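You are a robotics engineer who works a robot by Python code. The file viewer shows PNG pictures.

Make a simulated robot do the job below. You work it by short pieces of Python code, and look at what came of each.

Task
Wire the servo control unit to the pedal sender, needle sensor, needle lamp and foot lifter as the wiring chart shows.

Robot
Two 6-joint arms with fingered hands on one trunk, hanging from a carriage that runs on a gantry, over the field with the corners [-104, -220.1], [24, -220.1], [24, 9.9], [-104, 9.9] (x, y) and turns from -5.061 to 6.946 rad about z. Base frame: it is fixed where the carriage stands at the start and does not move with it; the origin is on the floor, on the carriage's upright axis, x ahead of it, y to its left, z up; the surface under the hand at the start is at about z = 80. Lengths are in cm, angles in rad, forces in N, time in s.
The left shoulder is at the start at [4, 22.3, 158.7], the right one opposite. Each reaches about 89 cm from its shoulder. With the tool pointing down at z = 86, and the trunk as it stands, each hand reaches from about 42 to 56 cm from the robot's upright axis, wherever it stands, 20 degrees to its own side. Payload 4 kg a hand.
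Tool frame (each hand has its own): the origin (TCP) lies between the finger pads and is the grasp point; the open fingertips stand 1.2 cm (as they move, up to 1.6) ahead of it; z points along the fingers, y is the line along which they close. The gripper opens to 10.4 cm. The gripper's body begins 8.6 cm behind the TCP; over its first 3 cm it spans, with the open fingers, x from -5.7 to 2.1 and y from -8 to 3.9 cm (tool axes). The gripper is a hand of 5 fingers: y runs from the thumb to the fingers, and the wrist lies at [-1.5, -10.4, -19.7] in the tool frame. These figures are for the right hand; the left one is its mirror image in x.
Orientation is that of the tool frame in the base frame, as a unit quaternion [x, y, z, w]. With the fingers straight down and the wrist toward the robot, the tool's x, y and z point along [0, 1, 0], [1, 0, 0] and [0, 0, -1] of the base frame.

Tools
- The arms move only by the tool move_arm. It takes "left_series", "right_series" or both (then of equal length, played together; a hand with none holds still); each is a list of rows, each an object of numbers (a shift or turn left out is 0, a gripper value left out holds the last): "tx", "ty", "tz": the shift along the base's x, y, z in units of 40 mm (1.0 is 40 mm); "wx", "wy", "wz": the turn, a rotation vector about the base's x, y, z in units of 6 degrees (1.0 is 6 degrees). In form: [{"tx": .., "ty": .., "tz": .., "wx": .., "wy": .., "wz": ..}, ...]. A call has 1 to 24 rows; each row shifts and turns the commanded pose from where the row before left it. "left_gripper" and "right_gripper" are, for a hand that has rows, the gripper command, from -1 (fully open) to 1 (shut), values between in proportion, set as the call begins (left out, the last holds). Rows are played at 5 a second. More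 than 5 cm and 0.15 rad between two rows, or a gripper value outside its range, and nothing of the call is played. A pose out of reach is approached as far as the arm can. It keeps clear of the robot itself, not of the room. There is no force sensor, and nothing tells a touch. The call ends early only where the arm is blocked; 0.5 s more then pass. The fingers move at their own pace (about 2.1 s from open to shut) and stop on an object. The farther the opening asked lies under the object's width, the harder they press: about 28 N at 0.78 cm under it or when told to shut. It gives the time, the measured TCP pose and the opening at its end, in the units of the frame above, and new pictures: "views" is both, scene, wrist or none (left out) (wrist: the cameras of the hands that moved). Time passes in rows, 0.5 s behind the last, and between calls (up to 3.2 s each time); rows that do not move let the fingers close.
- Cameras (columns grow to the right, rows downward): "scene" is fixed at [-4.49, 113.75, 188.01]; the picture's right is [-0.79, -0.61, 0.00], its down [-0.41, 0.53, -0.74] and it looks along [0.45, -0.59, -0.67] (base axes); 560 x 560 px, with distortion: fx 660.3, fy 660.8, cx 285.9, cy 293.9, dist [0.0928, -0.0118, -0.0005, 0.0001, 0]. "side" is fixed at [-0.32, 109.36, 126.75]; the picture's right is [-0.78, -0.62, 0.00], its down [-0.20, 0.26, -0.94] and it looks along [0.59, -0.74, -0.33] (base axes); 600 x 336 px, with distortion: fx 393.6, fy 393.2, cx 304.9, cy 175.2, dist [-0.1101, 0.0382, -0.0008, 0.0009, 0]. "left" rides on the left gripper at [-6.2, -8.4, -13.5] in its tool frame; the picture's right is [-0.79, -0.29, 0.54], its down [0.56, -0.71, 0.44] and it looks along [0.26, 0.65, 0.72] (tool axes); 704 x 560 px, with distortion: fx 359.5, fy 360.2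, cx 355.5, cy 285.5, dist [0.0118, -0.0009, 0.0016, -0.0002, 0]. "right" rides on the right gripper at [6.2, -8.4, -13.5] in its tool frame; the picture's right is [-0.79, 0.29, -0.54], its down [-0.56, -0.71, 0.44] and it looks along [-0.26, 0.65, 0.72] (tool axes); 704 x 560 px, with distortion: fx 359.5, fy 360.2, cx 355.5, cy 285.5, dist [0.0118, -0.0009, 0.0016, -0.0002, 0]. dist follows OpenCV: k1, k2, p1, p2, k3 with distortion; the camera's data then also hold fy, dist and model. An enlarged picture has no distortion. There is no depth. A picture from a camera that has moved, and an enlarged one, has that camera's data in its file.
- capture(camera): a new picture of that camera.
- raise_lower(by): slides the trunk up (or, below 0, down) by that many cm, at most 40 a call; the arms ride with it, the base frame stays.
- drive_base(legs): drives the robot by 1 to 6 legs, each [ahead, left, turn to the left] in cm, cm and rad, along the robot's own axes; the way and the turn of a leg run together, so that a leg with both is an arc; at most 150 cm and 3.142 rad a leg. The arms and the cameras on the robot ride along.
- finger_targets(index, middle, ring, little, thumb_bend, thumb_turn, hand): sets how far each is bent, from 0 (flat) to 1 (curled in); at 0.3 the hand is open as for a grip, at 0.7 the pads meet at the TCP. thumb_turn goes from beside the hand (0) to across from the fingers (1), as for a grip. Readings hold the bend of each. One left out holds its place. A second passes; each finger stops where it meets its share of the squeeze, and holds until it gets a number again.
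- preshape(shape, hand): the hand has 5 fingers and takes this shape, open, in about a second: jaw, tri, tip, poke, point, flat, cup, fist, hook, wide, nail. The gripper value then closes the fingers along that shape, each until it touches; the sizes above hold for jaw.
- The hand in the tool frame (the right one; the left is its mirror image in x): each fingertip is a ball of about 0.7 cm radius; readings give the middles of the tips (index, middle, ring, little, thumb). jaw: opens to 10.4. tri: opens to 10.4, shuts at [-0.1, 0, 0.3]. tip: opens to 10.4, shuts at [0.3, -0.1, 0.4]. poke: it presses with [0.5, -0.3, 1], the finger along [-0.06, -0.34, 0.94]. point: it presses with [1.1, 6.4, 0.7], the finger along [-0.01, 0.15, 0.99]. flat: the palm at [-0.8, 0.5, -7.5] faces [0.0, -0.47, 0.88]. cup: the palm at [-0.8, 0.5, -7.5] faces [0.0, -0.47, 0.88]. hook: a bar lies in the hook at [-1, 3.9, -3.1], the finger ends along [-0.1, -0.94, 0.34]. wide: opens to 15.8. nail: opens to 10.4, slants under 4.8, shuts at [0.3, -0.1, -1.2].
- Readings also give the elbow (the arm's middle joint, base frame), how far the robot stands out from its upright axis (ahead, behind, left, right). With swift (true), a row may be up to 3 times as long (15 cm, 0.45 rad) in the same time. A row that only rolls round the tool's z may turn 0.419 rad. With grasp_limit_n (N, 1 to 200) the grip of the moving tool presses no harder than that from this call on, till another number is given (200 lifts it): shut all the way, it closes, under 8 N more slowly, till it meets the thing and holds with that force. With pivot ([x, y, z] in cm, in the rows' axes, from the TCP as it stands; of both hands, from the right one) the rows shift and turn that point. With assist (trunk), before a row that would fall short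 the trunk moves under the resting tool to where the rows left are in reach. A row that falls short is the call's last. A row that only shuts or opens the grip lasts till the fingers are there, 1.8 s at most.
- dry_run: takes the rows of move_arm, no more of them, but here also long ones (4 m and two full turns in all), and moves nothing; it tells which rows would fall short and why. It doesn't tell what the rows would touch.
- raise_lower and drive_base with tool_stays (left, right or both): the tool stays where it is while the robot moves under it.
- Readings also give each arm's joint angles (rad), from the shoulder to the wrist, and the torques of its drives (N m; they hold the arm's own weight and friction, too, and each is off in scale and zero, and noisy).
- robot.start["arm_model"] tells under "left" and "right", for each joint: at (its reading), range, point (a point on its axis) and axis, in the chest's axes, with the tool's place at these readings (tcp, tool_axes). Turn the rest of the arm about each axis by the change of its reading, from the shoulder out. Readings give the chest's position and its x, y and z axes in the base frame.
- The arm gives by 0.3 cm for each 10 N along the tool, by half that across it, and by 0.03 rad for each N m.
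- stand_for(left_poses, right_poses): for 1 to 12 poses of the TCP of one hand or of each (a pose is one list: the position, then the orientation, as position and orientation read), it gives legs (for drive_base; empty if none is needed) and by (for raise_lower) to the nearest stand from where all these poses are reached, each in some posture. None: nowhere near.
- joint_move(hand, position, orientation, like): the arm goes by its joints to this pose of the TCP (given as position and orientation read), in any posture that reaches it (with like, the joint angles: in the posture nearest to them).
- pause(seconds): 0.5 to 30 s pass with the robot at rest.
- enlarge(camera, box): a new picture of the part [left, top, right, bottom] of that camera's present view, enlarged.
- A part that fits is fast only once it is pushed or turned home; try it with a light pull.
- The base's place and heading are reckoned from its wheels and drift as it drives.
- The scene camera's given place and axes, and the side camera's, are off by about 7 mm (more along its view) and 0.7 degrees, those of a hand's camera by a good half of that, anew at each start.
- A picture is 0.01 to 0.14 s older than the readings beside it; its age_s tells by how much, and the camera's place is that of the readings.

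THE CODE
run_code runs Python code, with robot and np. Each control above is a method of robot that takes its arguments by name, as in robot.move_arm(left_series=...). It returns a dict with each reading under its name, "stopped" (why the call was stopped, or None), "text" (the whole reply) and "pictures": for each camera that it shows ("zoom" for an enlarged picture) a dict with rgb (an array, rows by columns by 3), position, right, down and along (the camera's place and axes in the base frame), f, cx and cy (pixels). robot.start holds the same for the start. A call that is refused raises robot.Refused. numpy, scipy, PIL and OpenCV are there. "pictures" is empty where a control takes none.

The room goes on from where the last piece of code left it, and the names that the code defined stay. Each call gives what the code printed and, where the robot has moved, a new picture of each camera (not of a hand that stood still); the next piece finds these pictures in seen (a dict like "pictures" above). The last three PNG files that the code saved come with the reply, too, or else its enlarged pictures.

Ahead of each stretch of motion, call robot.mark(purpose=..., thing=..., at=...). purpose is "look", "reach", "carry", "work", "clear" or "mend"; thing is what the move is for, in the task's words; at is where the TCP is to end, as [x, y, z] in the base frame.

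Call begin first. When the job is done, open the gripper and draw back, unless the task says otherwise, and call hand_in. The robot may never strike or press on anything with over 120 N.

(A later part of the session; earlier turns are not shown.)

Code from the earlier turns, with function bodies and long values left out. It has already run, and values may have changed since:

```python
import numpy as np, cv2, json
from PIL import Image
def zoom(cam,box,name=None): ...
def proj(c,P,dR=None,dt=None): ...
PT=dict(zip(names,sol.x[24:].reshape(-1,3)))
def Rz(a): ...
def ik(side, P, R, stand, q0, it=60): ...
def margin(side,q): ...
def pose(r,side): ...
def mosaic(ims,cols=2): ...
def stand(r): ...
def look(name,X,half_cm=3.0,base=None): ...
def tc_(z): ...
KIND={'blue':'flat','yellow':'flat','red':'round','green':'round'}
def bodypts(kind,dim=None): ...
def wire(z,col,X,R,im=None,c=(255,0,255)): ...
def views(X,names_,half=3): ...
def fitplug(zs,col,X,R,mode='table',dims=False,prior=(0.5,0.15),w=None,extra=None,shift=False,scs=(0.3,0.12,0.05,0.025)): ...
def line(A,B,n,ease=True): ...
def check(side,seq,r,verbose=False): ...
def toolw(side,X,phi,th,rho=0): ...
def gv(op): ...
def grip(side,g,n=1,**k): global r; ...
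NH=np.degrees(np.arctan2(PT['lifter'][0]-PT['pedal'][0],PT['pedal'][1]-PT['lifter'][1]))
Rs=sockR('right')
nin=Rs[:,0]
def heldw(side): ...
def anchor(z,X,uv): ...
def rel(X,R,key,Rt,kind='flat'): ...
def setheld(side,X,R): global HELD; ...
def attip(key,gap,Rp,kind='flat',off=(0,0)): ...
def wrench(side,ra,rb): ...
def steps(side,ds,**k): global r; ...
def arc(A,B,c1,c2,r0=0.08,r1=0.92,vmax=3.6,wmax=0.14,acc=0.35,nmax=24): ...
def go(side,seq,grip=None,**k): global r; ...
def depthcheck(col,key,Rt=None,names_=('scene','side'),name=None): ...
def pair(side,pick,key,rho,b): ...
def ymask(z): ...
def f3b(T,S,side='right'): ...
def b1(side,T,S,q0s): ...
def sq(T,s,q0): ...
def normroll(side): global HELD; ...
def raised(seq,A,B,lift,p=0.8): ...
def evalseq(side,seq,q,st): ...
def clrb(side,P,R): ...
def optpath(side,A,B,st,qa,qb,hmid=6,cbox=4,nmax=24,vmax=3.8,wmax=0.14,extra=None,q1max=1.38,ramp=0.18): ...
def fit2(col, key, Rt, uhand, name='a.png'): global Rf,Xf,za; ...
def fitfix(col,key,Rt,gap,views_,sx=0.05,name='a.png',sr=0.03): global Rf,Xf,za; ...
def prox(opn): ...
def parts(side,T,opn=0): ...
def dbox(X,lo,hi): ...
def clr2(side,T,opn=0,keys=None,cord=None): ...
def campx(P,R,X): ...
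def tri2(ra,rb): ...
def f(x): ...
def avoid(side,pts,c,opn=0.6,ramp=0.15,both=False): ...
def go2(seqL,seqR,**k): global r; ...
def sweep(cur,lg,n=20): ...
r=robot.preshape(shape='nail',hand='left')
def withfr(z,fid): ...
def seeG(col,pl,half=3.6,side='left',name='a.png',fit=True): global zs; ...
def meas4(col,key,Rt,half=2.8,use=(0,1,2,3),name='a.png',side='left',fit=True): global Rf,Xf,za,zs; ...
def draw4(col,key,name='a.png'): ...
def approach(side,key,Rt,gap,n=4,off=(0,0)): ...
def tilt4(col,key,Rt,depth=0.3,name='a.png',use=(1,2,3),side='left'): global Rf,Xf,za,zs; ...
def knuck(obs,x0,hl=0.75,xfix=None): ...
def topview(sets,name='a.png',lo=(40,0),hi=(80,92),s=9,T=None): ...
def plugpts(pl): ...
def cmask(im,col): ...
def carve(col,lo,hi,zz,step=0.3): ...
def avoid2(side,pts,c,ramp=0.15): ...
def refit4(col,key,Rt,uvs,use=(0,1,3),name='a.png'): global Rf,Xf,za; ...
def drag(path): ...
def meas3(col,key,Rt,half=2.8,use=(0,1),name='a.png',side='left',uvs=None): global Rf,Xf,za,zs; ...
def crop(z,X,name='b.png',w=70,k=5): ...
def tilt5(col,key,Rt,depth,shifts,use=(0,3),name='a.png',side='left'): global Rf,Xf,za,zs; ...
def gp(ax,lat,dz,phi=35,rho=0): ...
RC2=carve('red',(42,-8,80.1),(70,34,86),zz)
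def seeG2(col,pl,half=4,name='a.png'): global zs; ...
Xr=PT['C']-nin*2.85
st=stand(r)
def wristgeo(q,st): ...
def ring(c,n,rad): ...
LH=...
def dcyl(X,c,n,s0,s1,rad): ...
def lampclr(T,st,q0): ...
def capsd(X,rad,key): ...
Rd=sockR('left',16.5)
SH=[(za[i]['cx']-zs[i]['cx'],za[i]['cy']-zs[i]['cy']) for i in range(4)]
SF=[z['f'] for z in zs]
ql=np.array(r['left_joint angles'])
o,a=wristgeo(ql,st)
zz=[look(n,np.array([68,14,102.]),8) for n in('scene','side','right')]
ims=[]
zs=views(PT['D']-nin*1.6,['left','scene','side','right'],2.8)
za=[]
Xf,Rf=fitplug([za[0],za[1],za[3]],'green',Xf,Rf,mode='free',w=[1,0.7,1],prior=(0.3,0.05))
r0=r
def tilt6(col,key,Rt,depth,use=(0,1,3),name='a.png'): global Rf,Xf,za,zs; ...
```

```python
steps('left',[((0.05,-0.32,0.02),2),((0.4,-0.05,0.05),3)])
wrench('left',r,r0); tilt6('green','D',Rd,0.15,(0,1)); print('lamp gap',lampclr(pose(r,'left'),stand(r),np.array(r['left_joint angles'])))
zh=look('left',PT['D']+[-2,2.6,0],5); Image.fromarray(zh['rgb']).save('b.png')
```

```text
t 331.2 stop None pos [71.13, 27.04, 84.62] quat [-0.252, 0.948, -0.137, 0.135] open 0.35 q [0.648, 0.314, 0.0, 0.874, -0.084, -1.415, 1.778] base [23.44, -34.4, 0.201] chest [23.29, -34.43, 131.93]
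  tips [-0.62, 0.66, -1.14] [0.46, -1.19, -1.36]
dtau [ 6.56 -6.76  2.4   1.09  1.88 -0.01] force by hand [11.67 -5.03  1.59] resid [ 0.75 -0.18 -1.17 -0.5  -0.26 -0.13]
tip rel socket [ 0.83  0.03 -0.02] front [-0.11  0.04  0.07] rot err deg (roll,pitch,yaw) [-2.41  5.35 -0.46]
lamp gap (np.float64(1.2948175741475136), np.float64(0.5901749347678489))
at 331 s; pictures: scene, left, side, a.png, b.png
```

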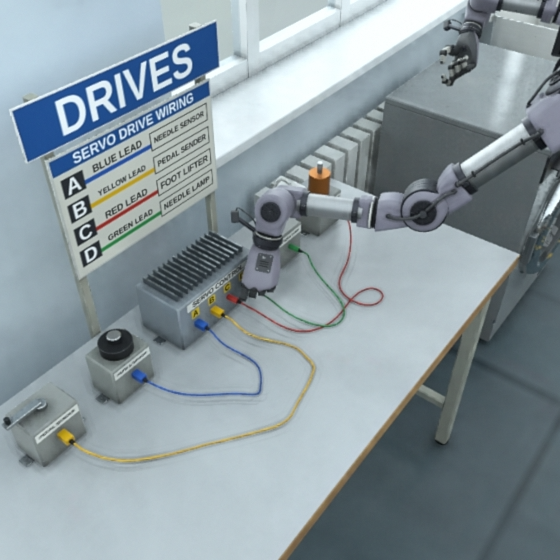

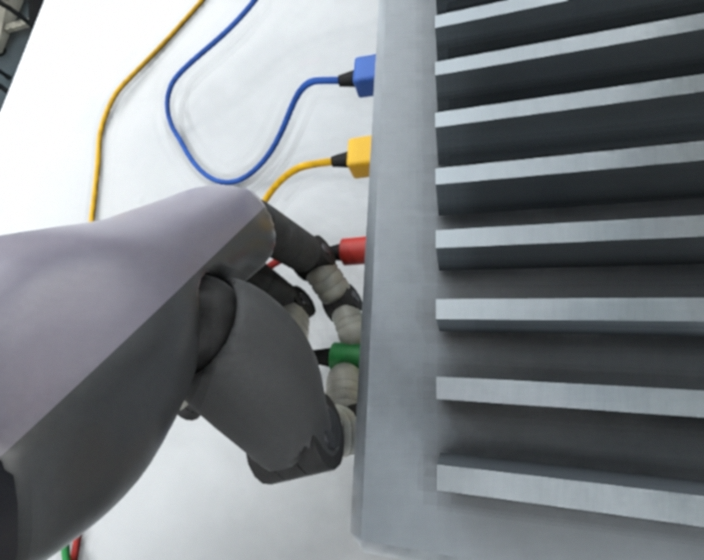

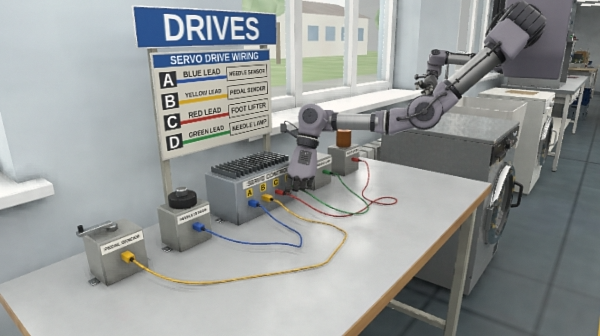

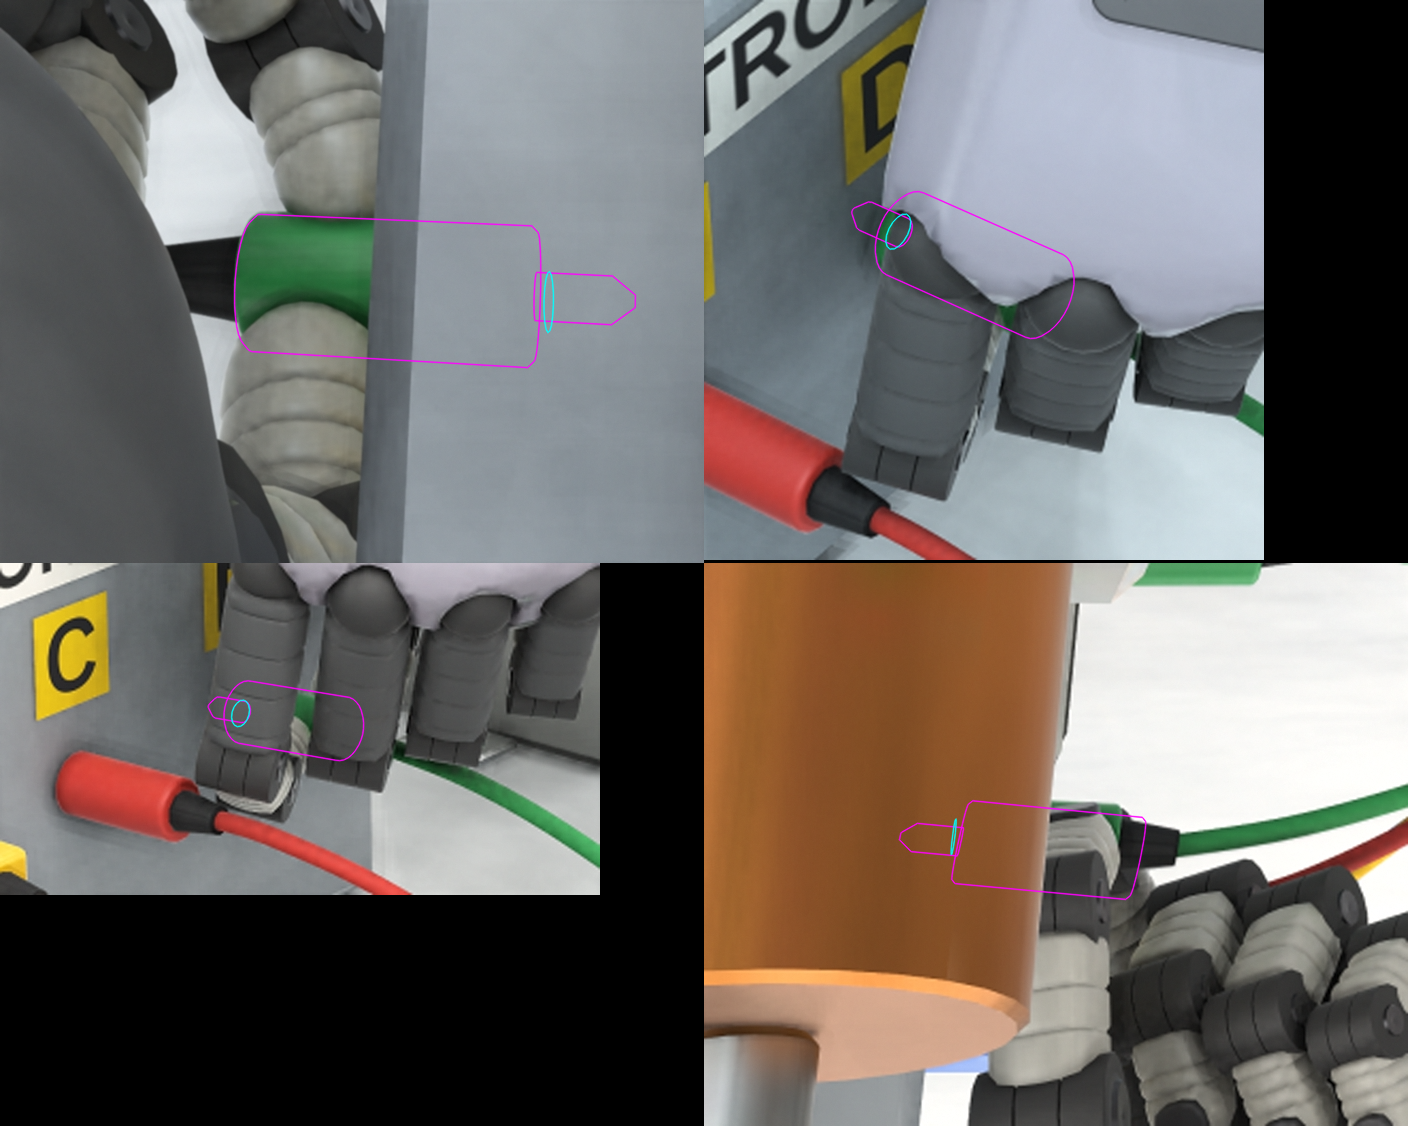

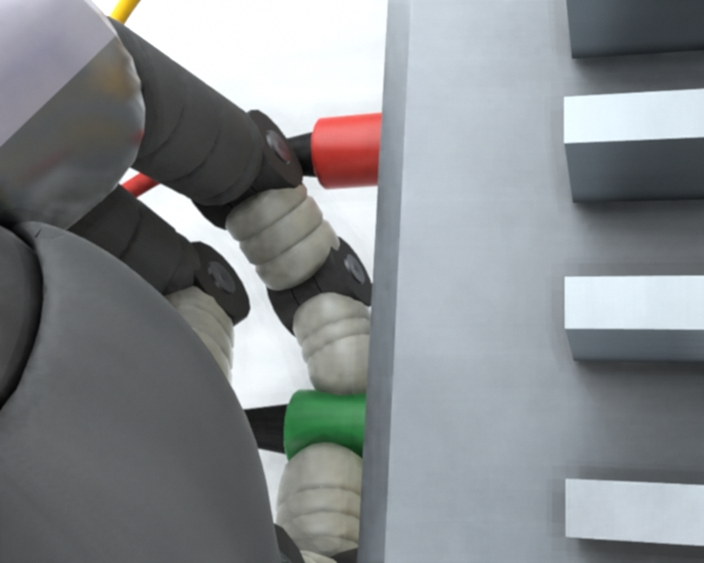

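```python
def rearcmp():
    zh=look('left',PT['D']+[-2,2.6,0],4.2); tc=tc_(zh); out=[]
    for col,key in (('red','C'),('green','D')):
        m=cmask(zh['rgb'],col); u=proj(tc,PT[key]-nin*2.85); v0=int(u[1]); sub=m[max(0,v0-70):v0+70]; ys,xs=np.nonzero(sub[:,max(0,int(u[0])-70):int(u[0])+70]); x=np.percentile(xs,0.3)+max(0,int(u[0])-70)
        P_=proj(tc,PT[key]+bodypts('round')@Rz(np.radians(NH)).T); s=zh['f']/((PT[key]-tc['position'])@tc['along']); out.append((x-P_[:,0].min())/s)
    print('left view: rear beyond model, red',round(out[0],2),'green',round(out[1],2),'-> green rel. flush',round(out[1]-out[0],2))
    zr=look('right',PT['D']+[-2.5,-4,0],4); tc=tc_(zr); im=zr['rgb'].copy()
    for key in('D','lamp'): im=wire(zr,'green',PT[key],Rz(np.radians(NH)),im)
    Image.fromarray(im).save('b.png')
rearcmp()
```

```text
left view: rear beyond model, red 0.09 green -0.0 -> green rel. flush -0.09
at 331 s; pictures: b.png
```

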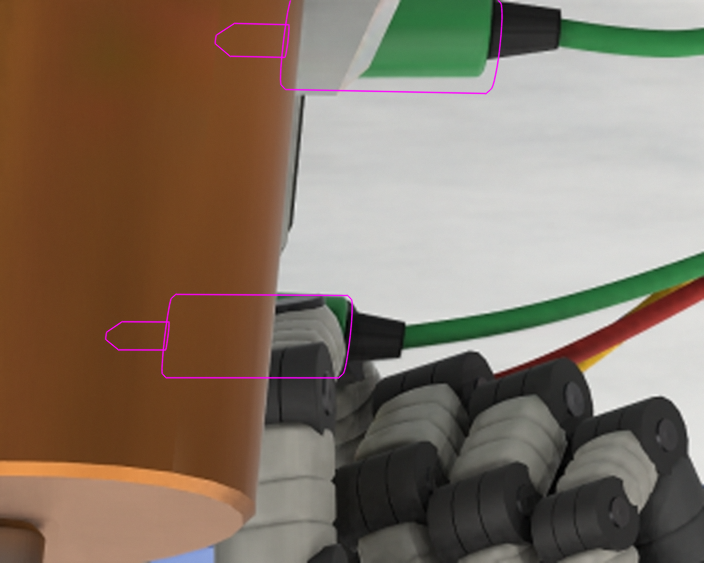

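```python
steps('left',[((0.08,0,-0.14),2),((0.2,0,0.0),2)])
wrench('left',r,r0); rearcmp(); print('lamp gap',lampclr(pose(r,'left'),stand(r),np.array(r['left_joint angles'])))
```

```text
t 332.2 stop None pos [71.29, 26.96, 84.4] quat [-0.251, 0.949, -0.137, 0.134] open 0.36 q [0.658, 0.311, 0.0, 0.853, -0.087, -1.403, 1.778] base [23.43, -34.4, 0.201] chest [23.25, -34.45, 131.94]
  tips [-0.62, 0.66, -1.14] [0.4, -1.25, -1.3]
dtau [ 6.47 -5.94  2.39  1.2   2.46  0.06] force by hand [13.85 -2.03 -0.77] resid [ 0.65 -0.1  -1.01 -0.24 -0.21 -0.17]
left view: rear beyond model, red -0.24 green 0.17 -> green rel. flush 0.41
lamp gap (np.float64(1.1273062264600922), np.float64(0.6025060200118868))
at 332 s; pictures: scene, side, b.png
```

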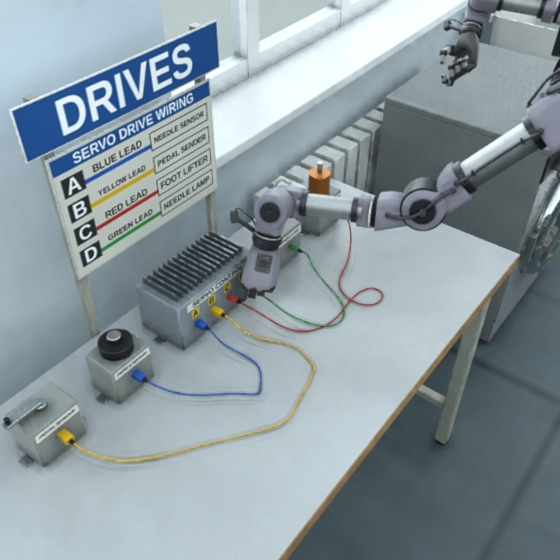

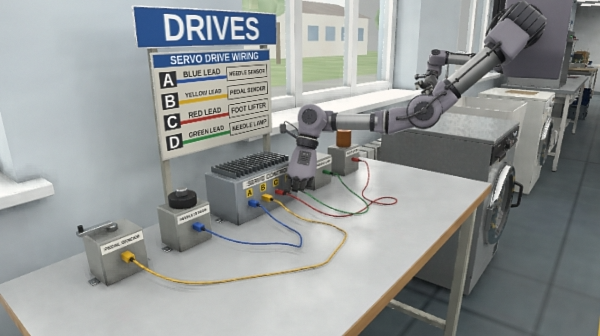

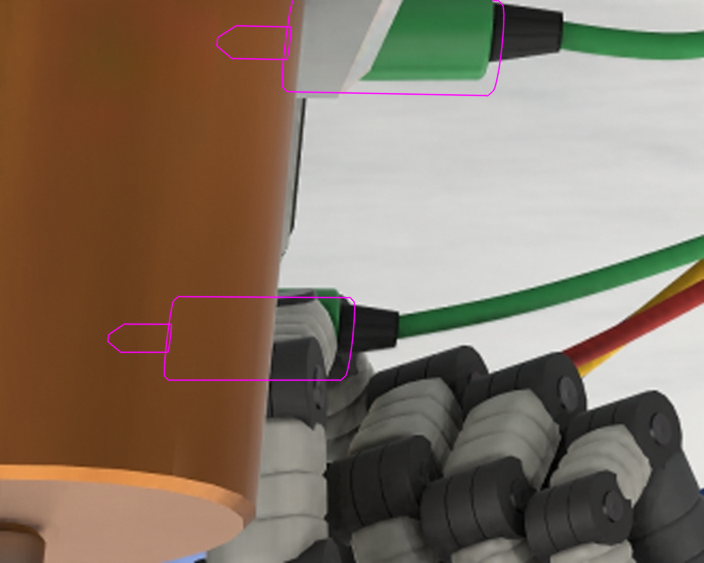

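```python
steps('left',[((-1.3,0.08,-0.12),4)])
wrench('left',r,r0); rearcmp(); tilt6('green','D',Rd,0.05,(0,1))
```

```text
t 333.2 stop None pos [70.98, 26.86, 84.56] quat [-0.248, 0.949, -0.139, 0.138] open 0.3 q [0.62, 0.321, 0.0, 0.916, -0.07, -1.422, 1.777] base [23.45, -34.4, 0.201] chest [23.47, -34.27, 131.98]
  tips [-0.64, 0.63, -1.12] [0.07, -1.31, -1.35]
dtau [-0.4  -0.01 -0.46  0.02 -0.88 -0.16] force by hand [-3.5  -2.42  2.26] resid [ 0.22  0.   -0.31  0.07 -0.11 -0.04]
left view: rear beyond model, red 0.11 green 0.12 -> green rel. flush 0.01
tip rel socket [ 0.95  0.06 -0.  ] front [0.   0.01 0.06] rot err deg (roll,pitch,yaw) [0.9  3.63 2.84]
at 333 s; pictures: scene, side, b.png, a.png
```

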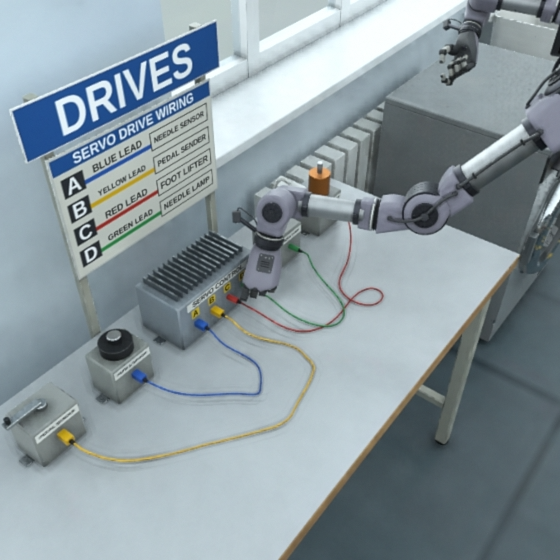

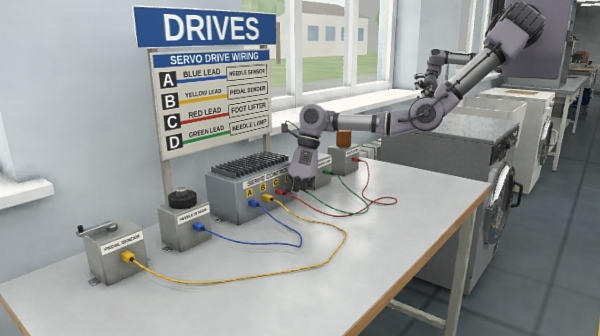

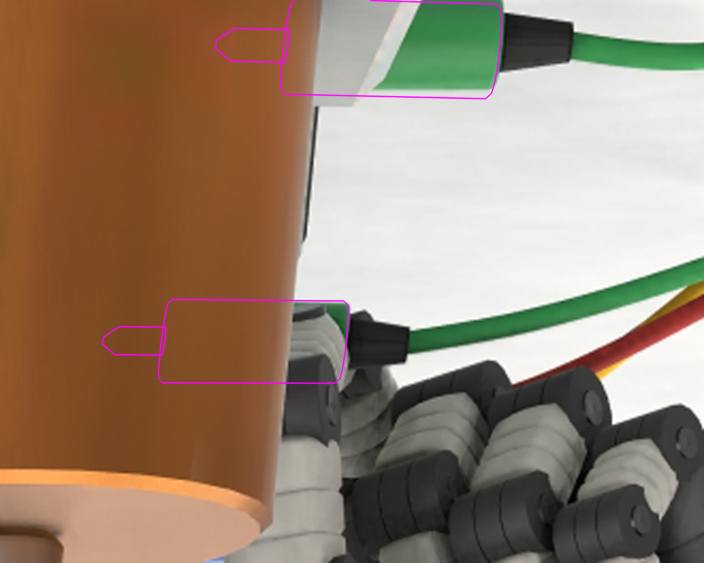

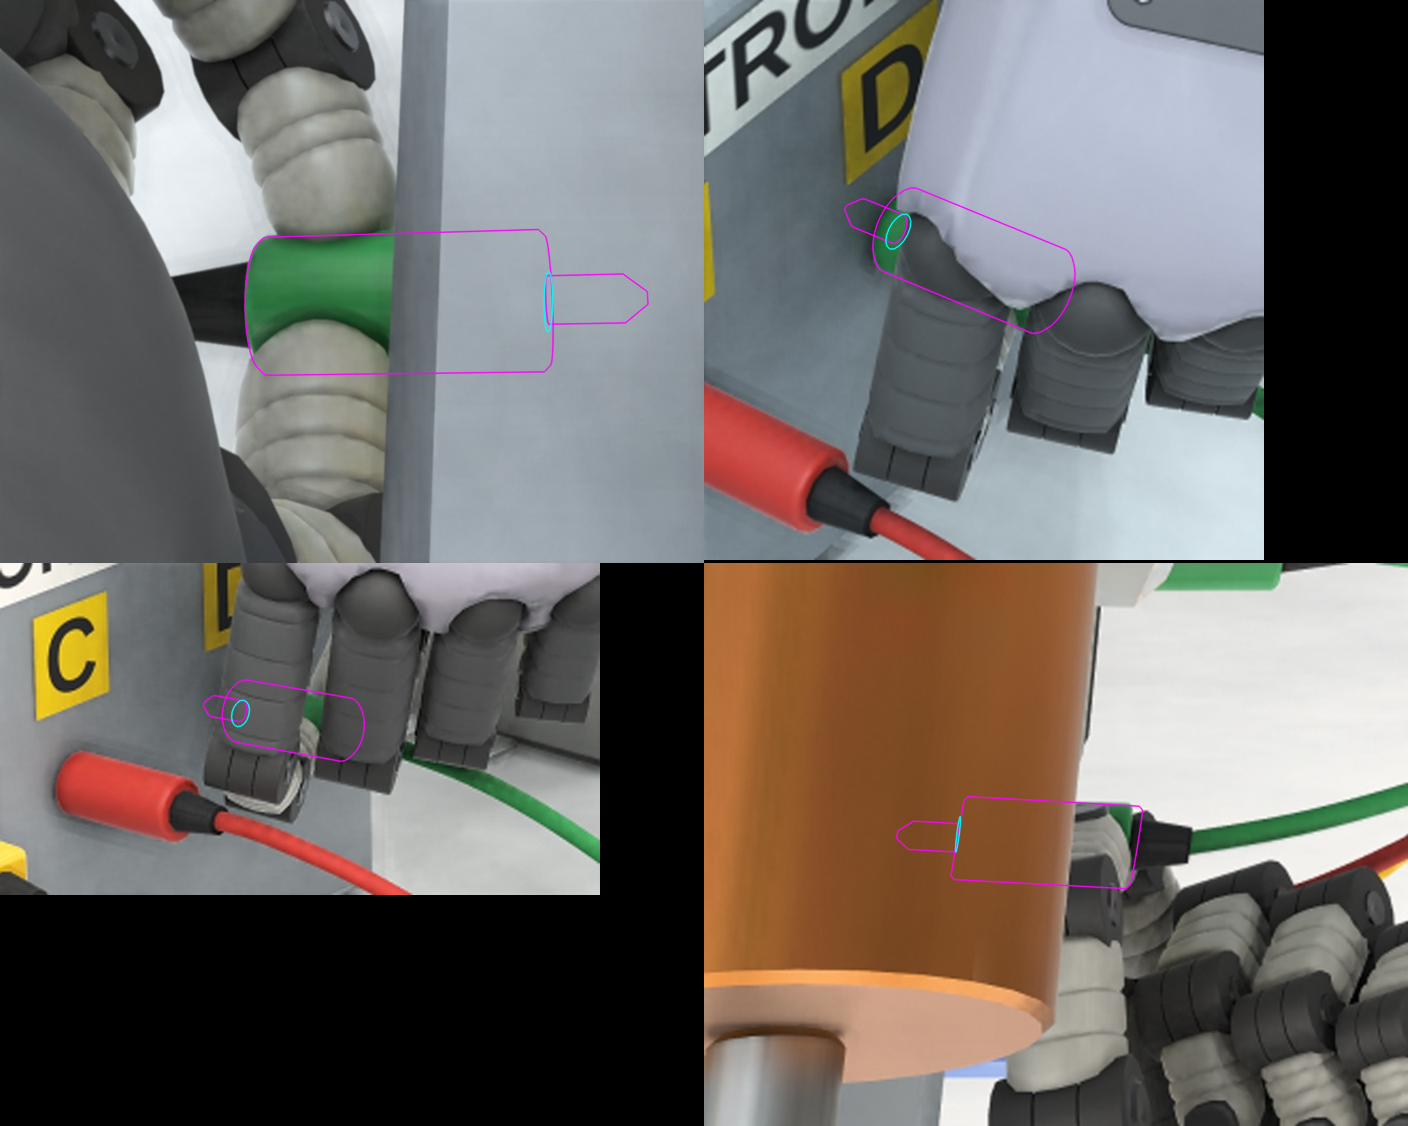

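```python
st=stand(r); ql=np.array(r['left_joint angles']); A=pose(r,'left')
B1=(A[0]+[-1.6,0.35,2.4],A[1]); B=toolw('left',(51,17,97),-5,20,8)
qb,e=ik('left',*B,st,ql); print(qb,e,margin('left',qb))
seq=line(A,B1,4)+arc(B1,B,(-4,0.3,3),(5,3,-1),vmax=3.0,wmax=0.1,acc=0.5)
check('left',seq,r); q=ql
OB=np.concatenate([RC2[RC2[:,1]>24][::4],np.linspace(PT['D']-[4.2,0,0],PT['D']-[9,0,1.3],6)])
for T in seq:
    X,rad=parts('left',T,0.45); print(T[0].round(1),'lamp',round(lampclr(T,st,ql)[0],1),'C',capsd(X,rad,'C'),'D',capsd(X,rad,'D'),clr2('left',T,0.45,[],OB))
```

```text
[-0.26  0.73  0.    2.29  0.22 -1.8   2.03] 0.0036360178427713385 0.21180759182304043
check: margin 0.21 max dq 0.17 lowest elbow/wrist 102.8 end q [-0.26  0.73  0.    2.29  0.22 -1.8   2.03]
[70.7 26.9 85. ] lamp 1.6 C (0.86, 19) D (0.14, 0) {'table': (4.91, 18), 'box': (0.9, 20), 'cord': (0.3, 3)}
[70.2 27.  85.8] lamp 2.1 C (1.38, 7) D (0.62, 0) {'table': (5.64, 18), 'box': (1.38, 20), 'cord': (1.11, 3)}
[69.7 27.1 86.5] lamp 2.6 C (1.77, 18) D (1.32, 0) {'table': (6.36, 18), 'box': (1.87, 20), 'cord': (1.65, 2)}
[69.4 27.2 87. ] lamp 2.9 C (2.05, 18) D (1.83, 0) {'table': (6.84, 18), 'box': (2.18, 20), 'cord': (1.95, 2)}
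[68.4 27.1 87.7] lamp 3.4 C (2.86, 18) D (2.59, 0) {'table': (7.55, 18), 'box': (3.18, 20), 'cord': (2.51, 18)}
[66.8 26.7 88.7] lamp 4.1 C (4.59, 18) D (3.89, 0) {'table': (8.59, 18), 'box': (4.81, 20), 'cord': (3.67, 18)}
[64.7 25.7 89.9] lamp 5.4 C (7.04, 18) D (5.93, 0) {'table': (9.0, 0), 'box': (6.99, 20), 'cord': (5.42, 0)}
[62.4 24.3 91.2] lamp 7.5 C (9.84, 18) D (8.44, 0) {'table': (9.0, 0), 'box': (9.53, 20), 'cord': (7.17, 18)}
[60.1 22.9 92.3] lamp 10.3 C (12.65, 18) D (11.07, 0) {'table': (9.0, 0), 'box': (9.88, 25), 'cord': (9.19, 18)}
[57.9 21.3 93.3] lamp 13.7 C (15.47, 18) D (13.66, 18) {'table': (9.0, 0), 'box': (10.55, 25), 'cord': (11.47, 18)}
[55.6 19.7 94.3] lamp 15.9 C (18.28, 18) D (16.3, 18) {'table': (9.0, 0), 'box': (11.99, 25), 'cord': (13.91, 18)}
[53.6 18.3 95. ] lamp 17.6 C (20.74, 18) D (18.63, 18) {'table': (9.0, 0), 'box': (13.67, 25), 'cord': (14.88, 18)}
[52.  17.3 95.5] lamp 19.0 C (22.59, 18) D (20.42, 18) {'table': (9.0, 0), 'box': (15.06, 25), 'cord': (15.63, 18)}
[51.1 16.7 95.7] lamp 19.9 C (23.68, 18) D (21.48, 18) {'table': (9.0, 0), 'box': (15.92, 25), 'cord': (16.11, 18)}
at 333 s; pictures: none, as the robot has not moved
```

```python
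assert check('left',seq,r)>0.15
robot.mark(purpose='clear',thing='green plug in socket D',at=B[0].round(1).tolist())
grip('left',gv(2.0))
go('left',seq[:4])
rest=seq[4:]; Tr=pose(r,'right')
go2(rest,[Tr]*len(rest),left_gripper=-1,right_gripper=-1)
```

```text
check: margin 0.21 max dq 0.17 lowest elbow/wrist 102.8 end q [-0.26  0.73  0.    2.29  0.22 -1.8   2.03]
t 334.7 stop None pos [70.73, 26.92, 84.48] quat [-0.249, 0.949, -0.139, 0.138] open 2.23 q [0.616, 0.323, 0.0, 0.922, -0.068, -1.428, 1.777] base [23.44, -34.4, 0.201] chest [23.4, -34.42, 131.9]
  tips [-0.71, 1.7, -1.16] [0.01, -1.79, -1.31] [0.72, 0.93, 0.96, 0.97, 0.5, 1.0]
t 336.0 stop None pos [69.41, 27.22, 87.03] quat [-0.249, 0.949, -0.139, 0.138] open 2.12 q [0.567, 0.356, 0.0, 1.07, -0.031, -1.529, 1.766] base [23.44, -34.4, 0.201] chest [23.39, -34.43, 131.9]
  err [0.03 0.01 0.07] [-0.02  0.02  0.11] tips [-0.69, 1.62, -1.22] [-0.09, -1.79, -1.3]
t 338.5 stop None pos [51.16, 16.64, 95.82] quat [-0.104, 0.977, -0.098, 0.158] open 9.75 q [-0.264, 0.747, 0.0, 2.293, 0.239, -1.787, 2.037] base [23.44, -34.4, 0.201] chest [23.41, -34.42, 131.9]
t 338.5 stop None pos [72.79, -63.47, 104.58] quat [-0.683, 0.202, 0.109, 0.694] open 9.61 q [0.028, 1.194, 0.0, 1.663, 2.176, -1.52, 2.22] base [23.44, -34.4, 0.201] chest [23.41, -34.42, 131.9]
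at 339 s; pictures: scene, right, left, side
```

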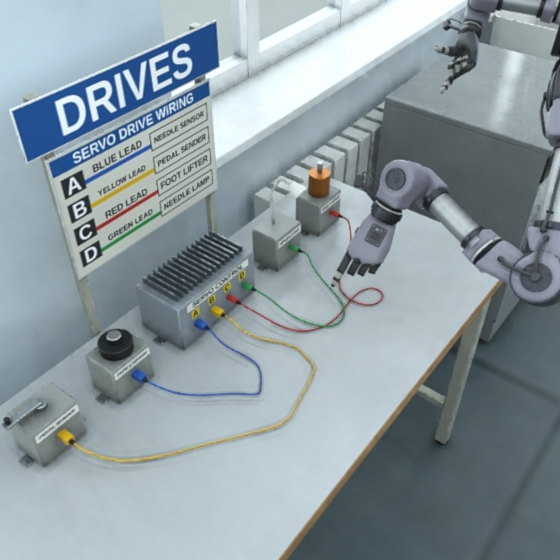

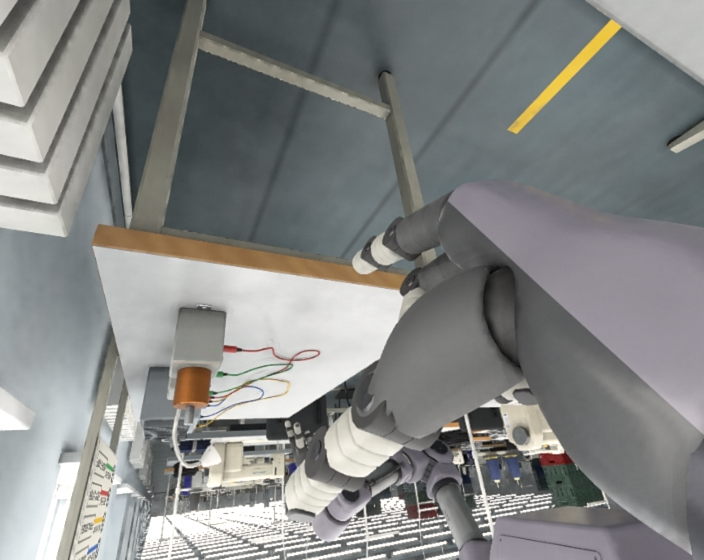

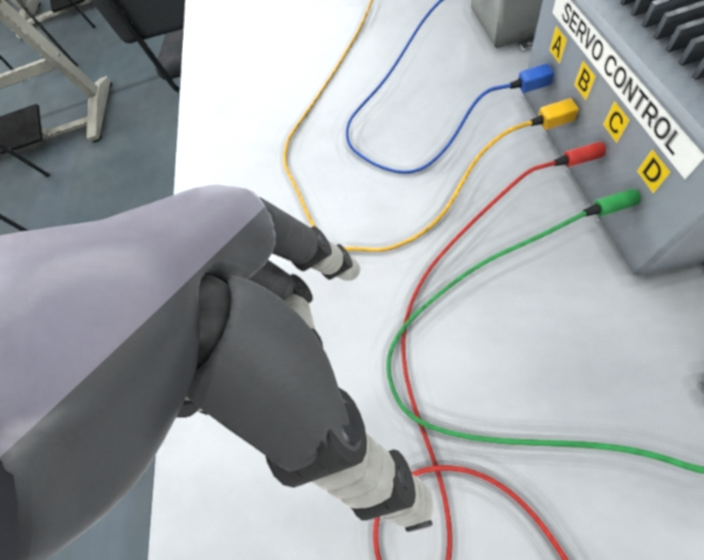

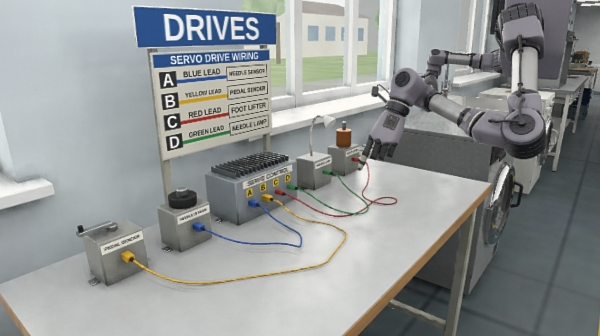

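```python
ims=[]
for col,key in (('blue','A'),('blue','sensor'),('yellow','B'),('yellow','pedal'),('red','C'),('red','lifter'),('green','D'),('green','lamp')):
    z_=depthcheck(col,key,Rs if KIND[col]=='flat' else Rz(np.radians(NH)),('scene',) if key=='lifter' else ('scene','side'))
    ims.append(cv2.resize(z_[0]['rgb'],(350,350),interpolation=cv2.INTER_AREA))
Image.fromarray(mosaic(ims,4)).save('a.png')
zc=zoom('side',[140,0,380,230]); Image.fromarray(zc['rgb']).save('b.png')
Image.fromarray(look('left',PT['C']+[-1.5,2.5,0],8)['rgb']).save('c.png')
```

```text
blue A front rel socket (fixed cameras) [-0.    0.01  0.01]
blue sensor front rel socket (fixed cameras) [0.01 0.02 0.  ]
yellow B front rel socket (fixed cameras) [-0.04  0.01 -0.02]
yellow pedal front rel socket (fixed cameras) [-0.03  0.03  0.04]
red C front rel socket (fixed cameras) [ 0.02  0.01 -0.02]
red lifter front rel socket (fixed cameras) [0.04 0.01 0.03]
green D front rel socket (fixed cameras) [ 0.02 -0.03 -0.  ]
green lamp front rel socket (fixed cameras) [ 0.03 -0.01 -0.02]
at 350 s; pictures: a.png, b.png, c.png
```

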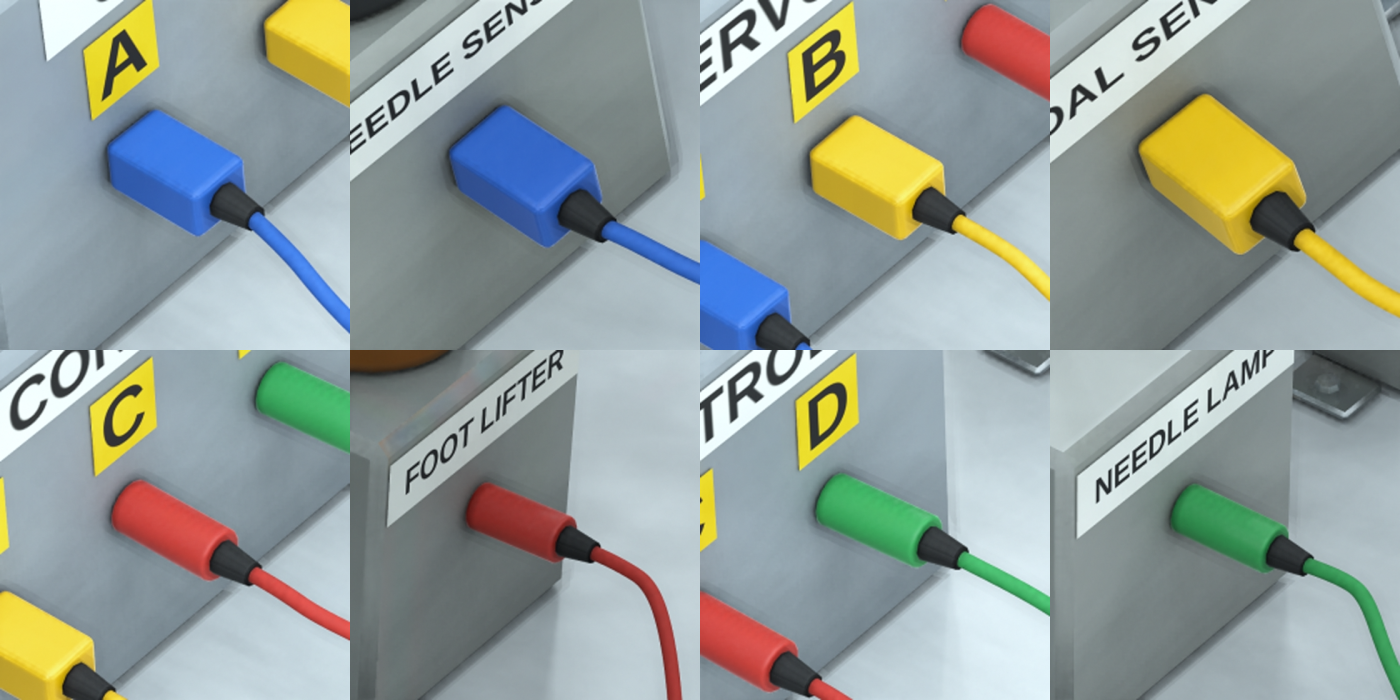

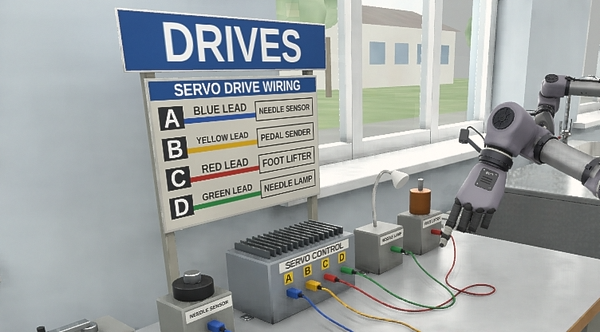

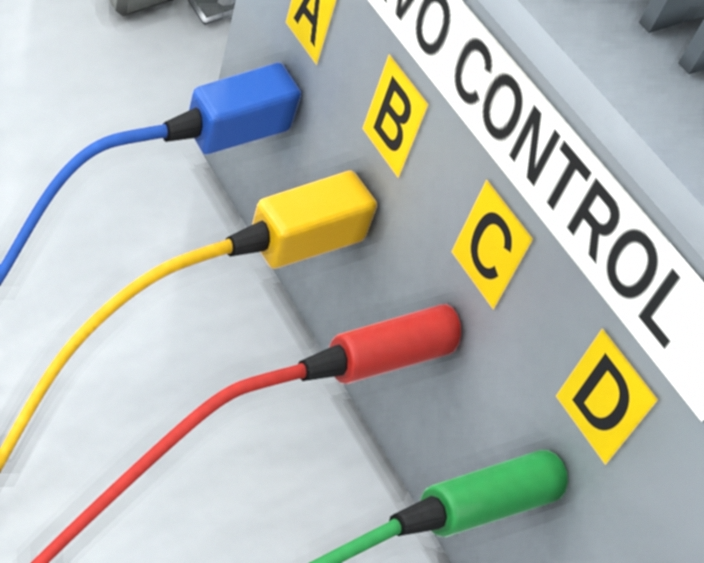

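Request:
hand_in()

```text
Handed in.
```

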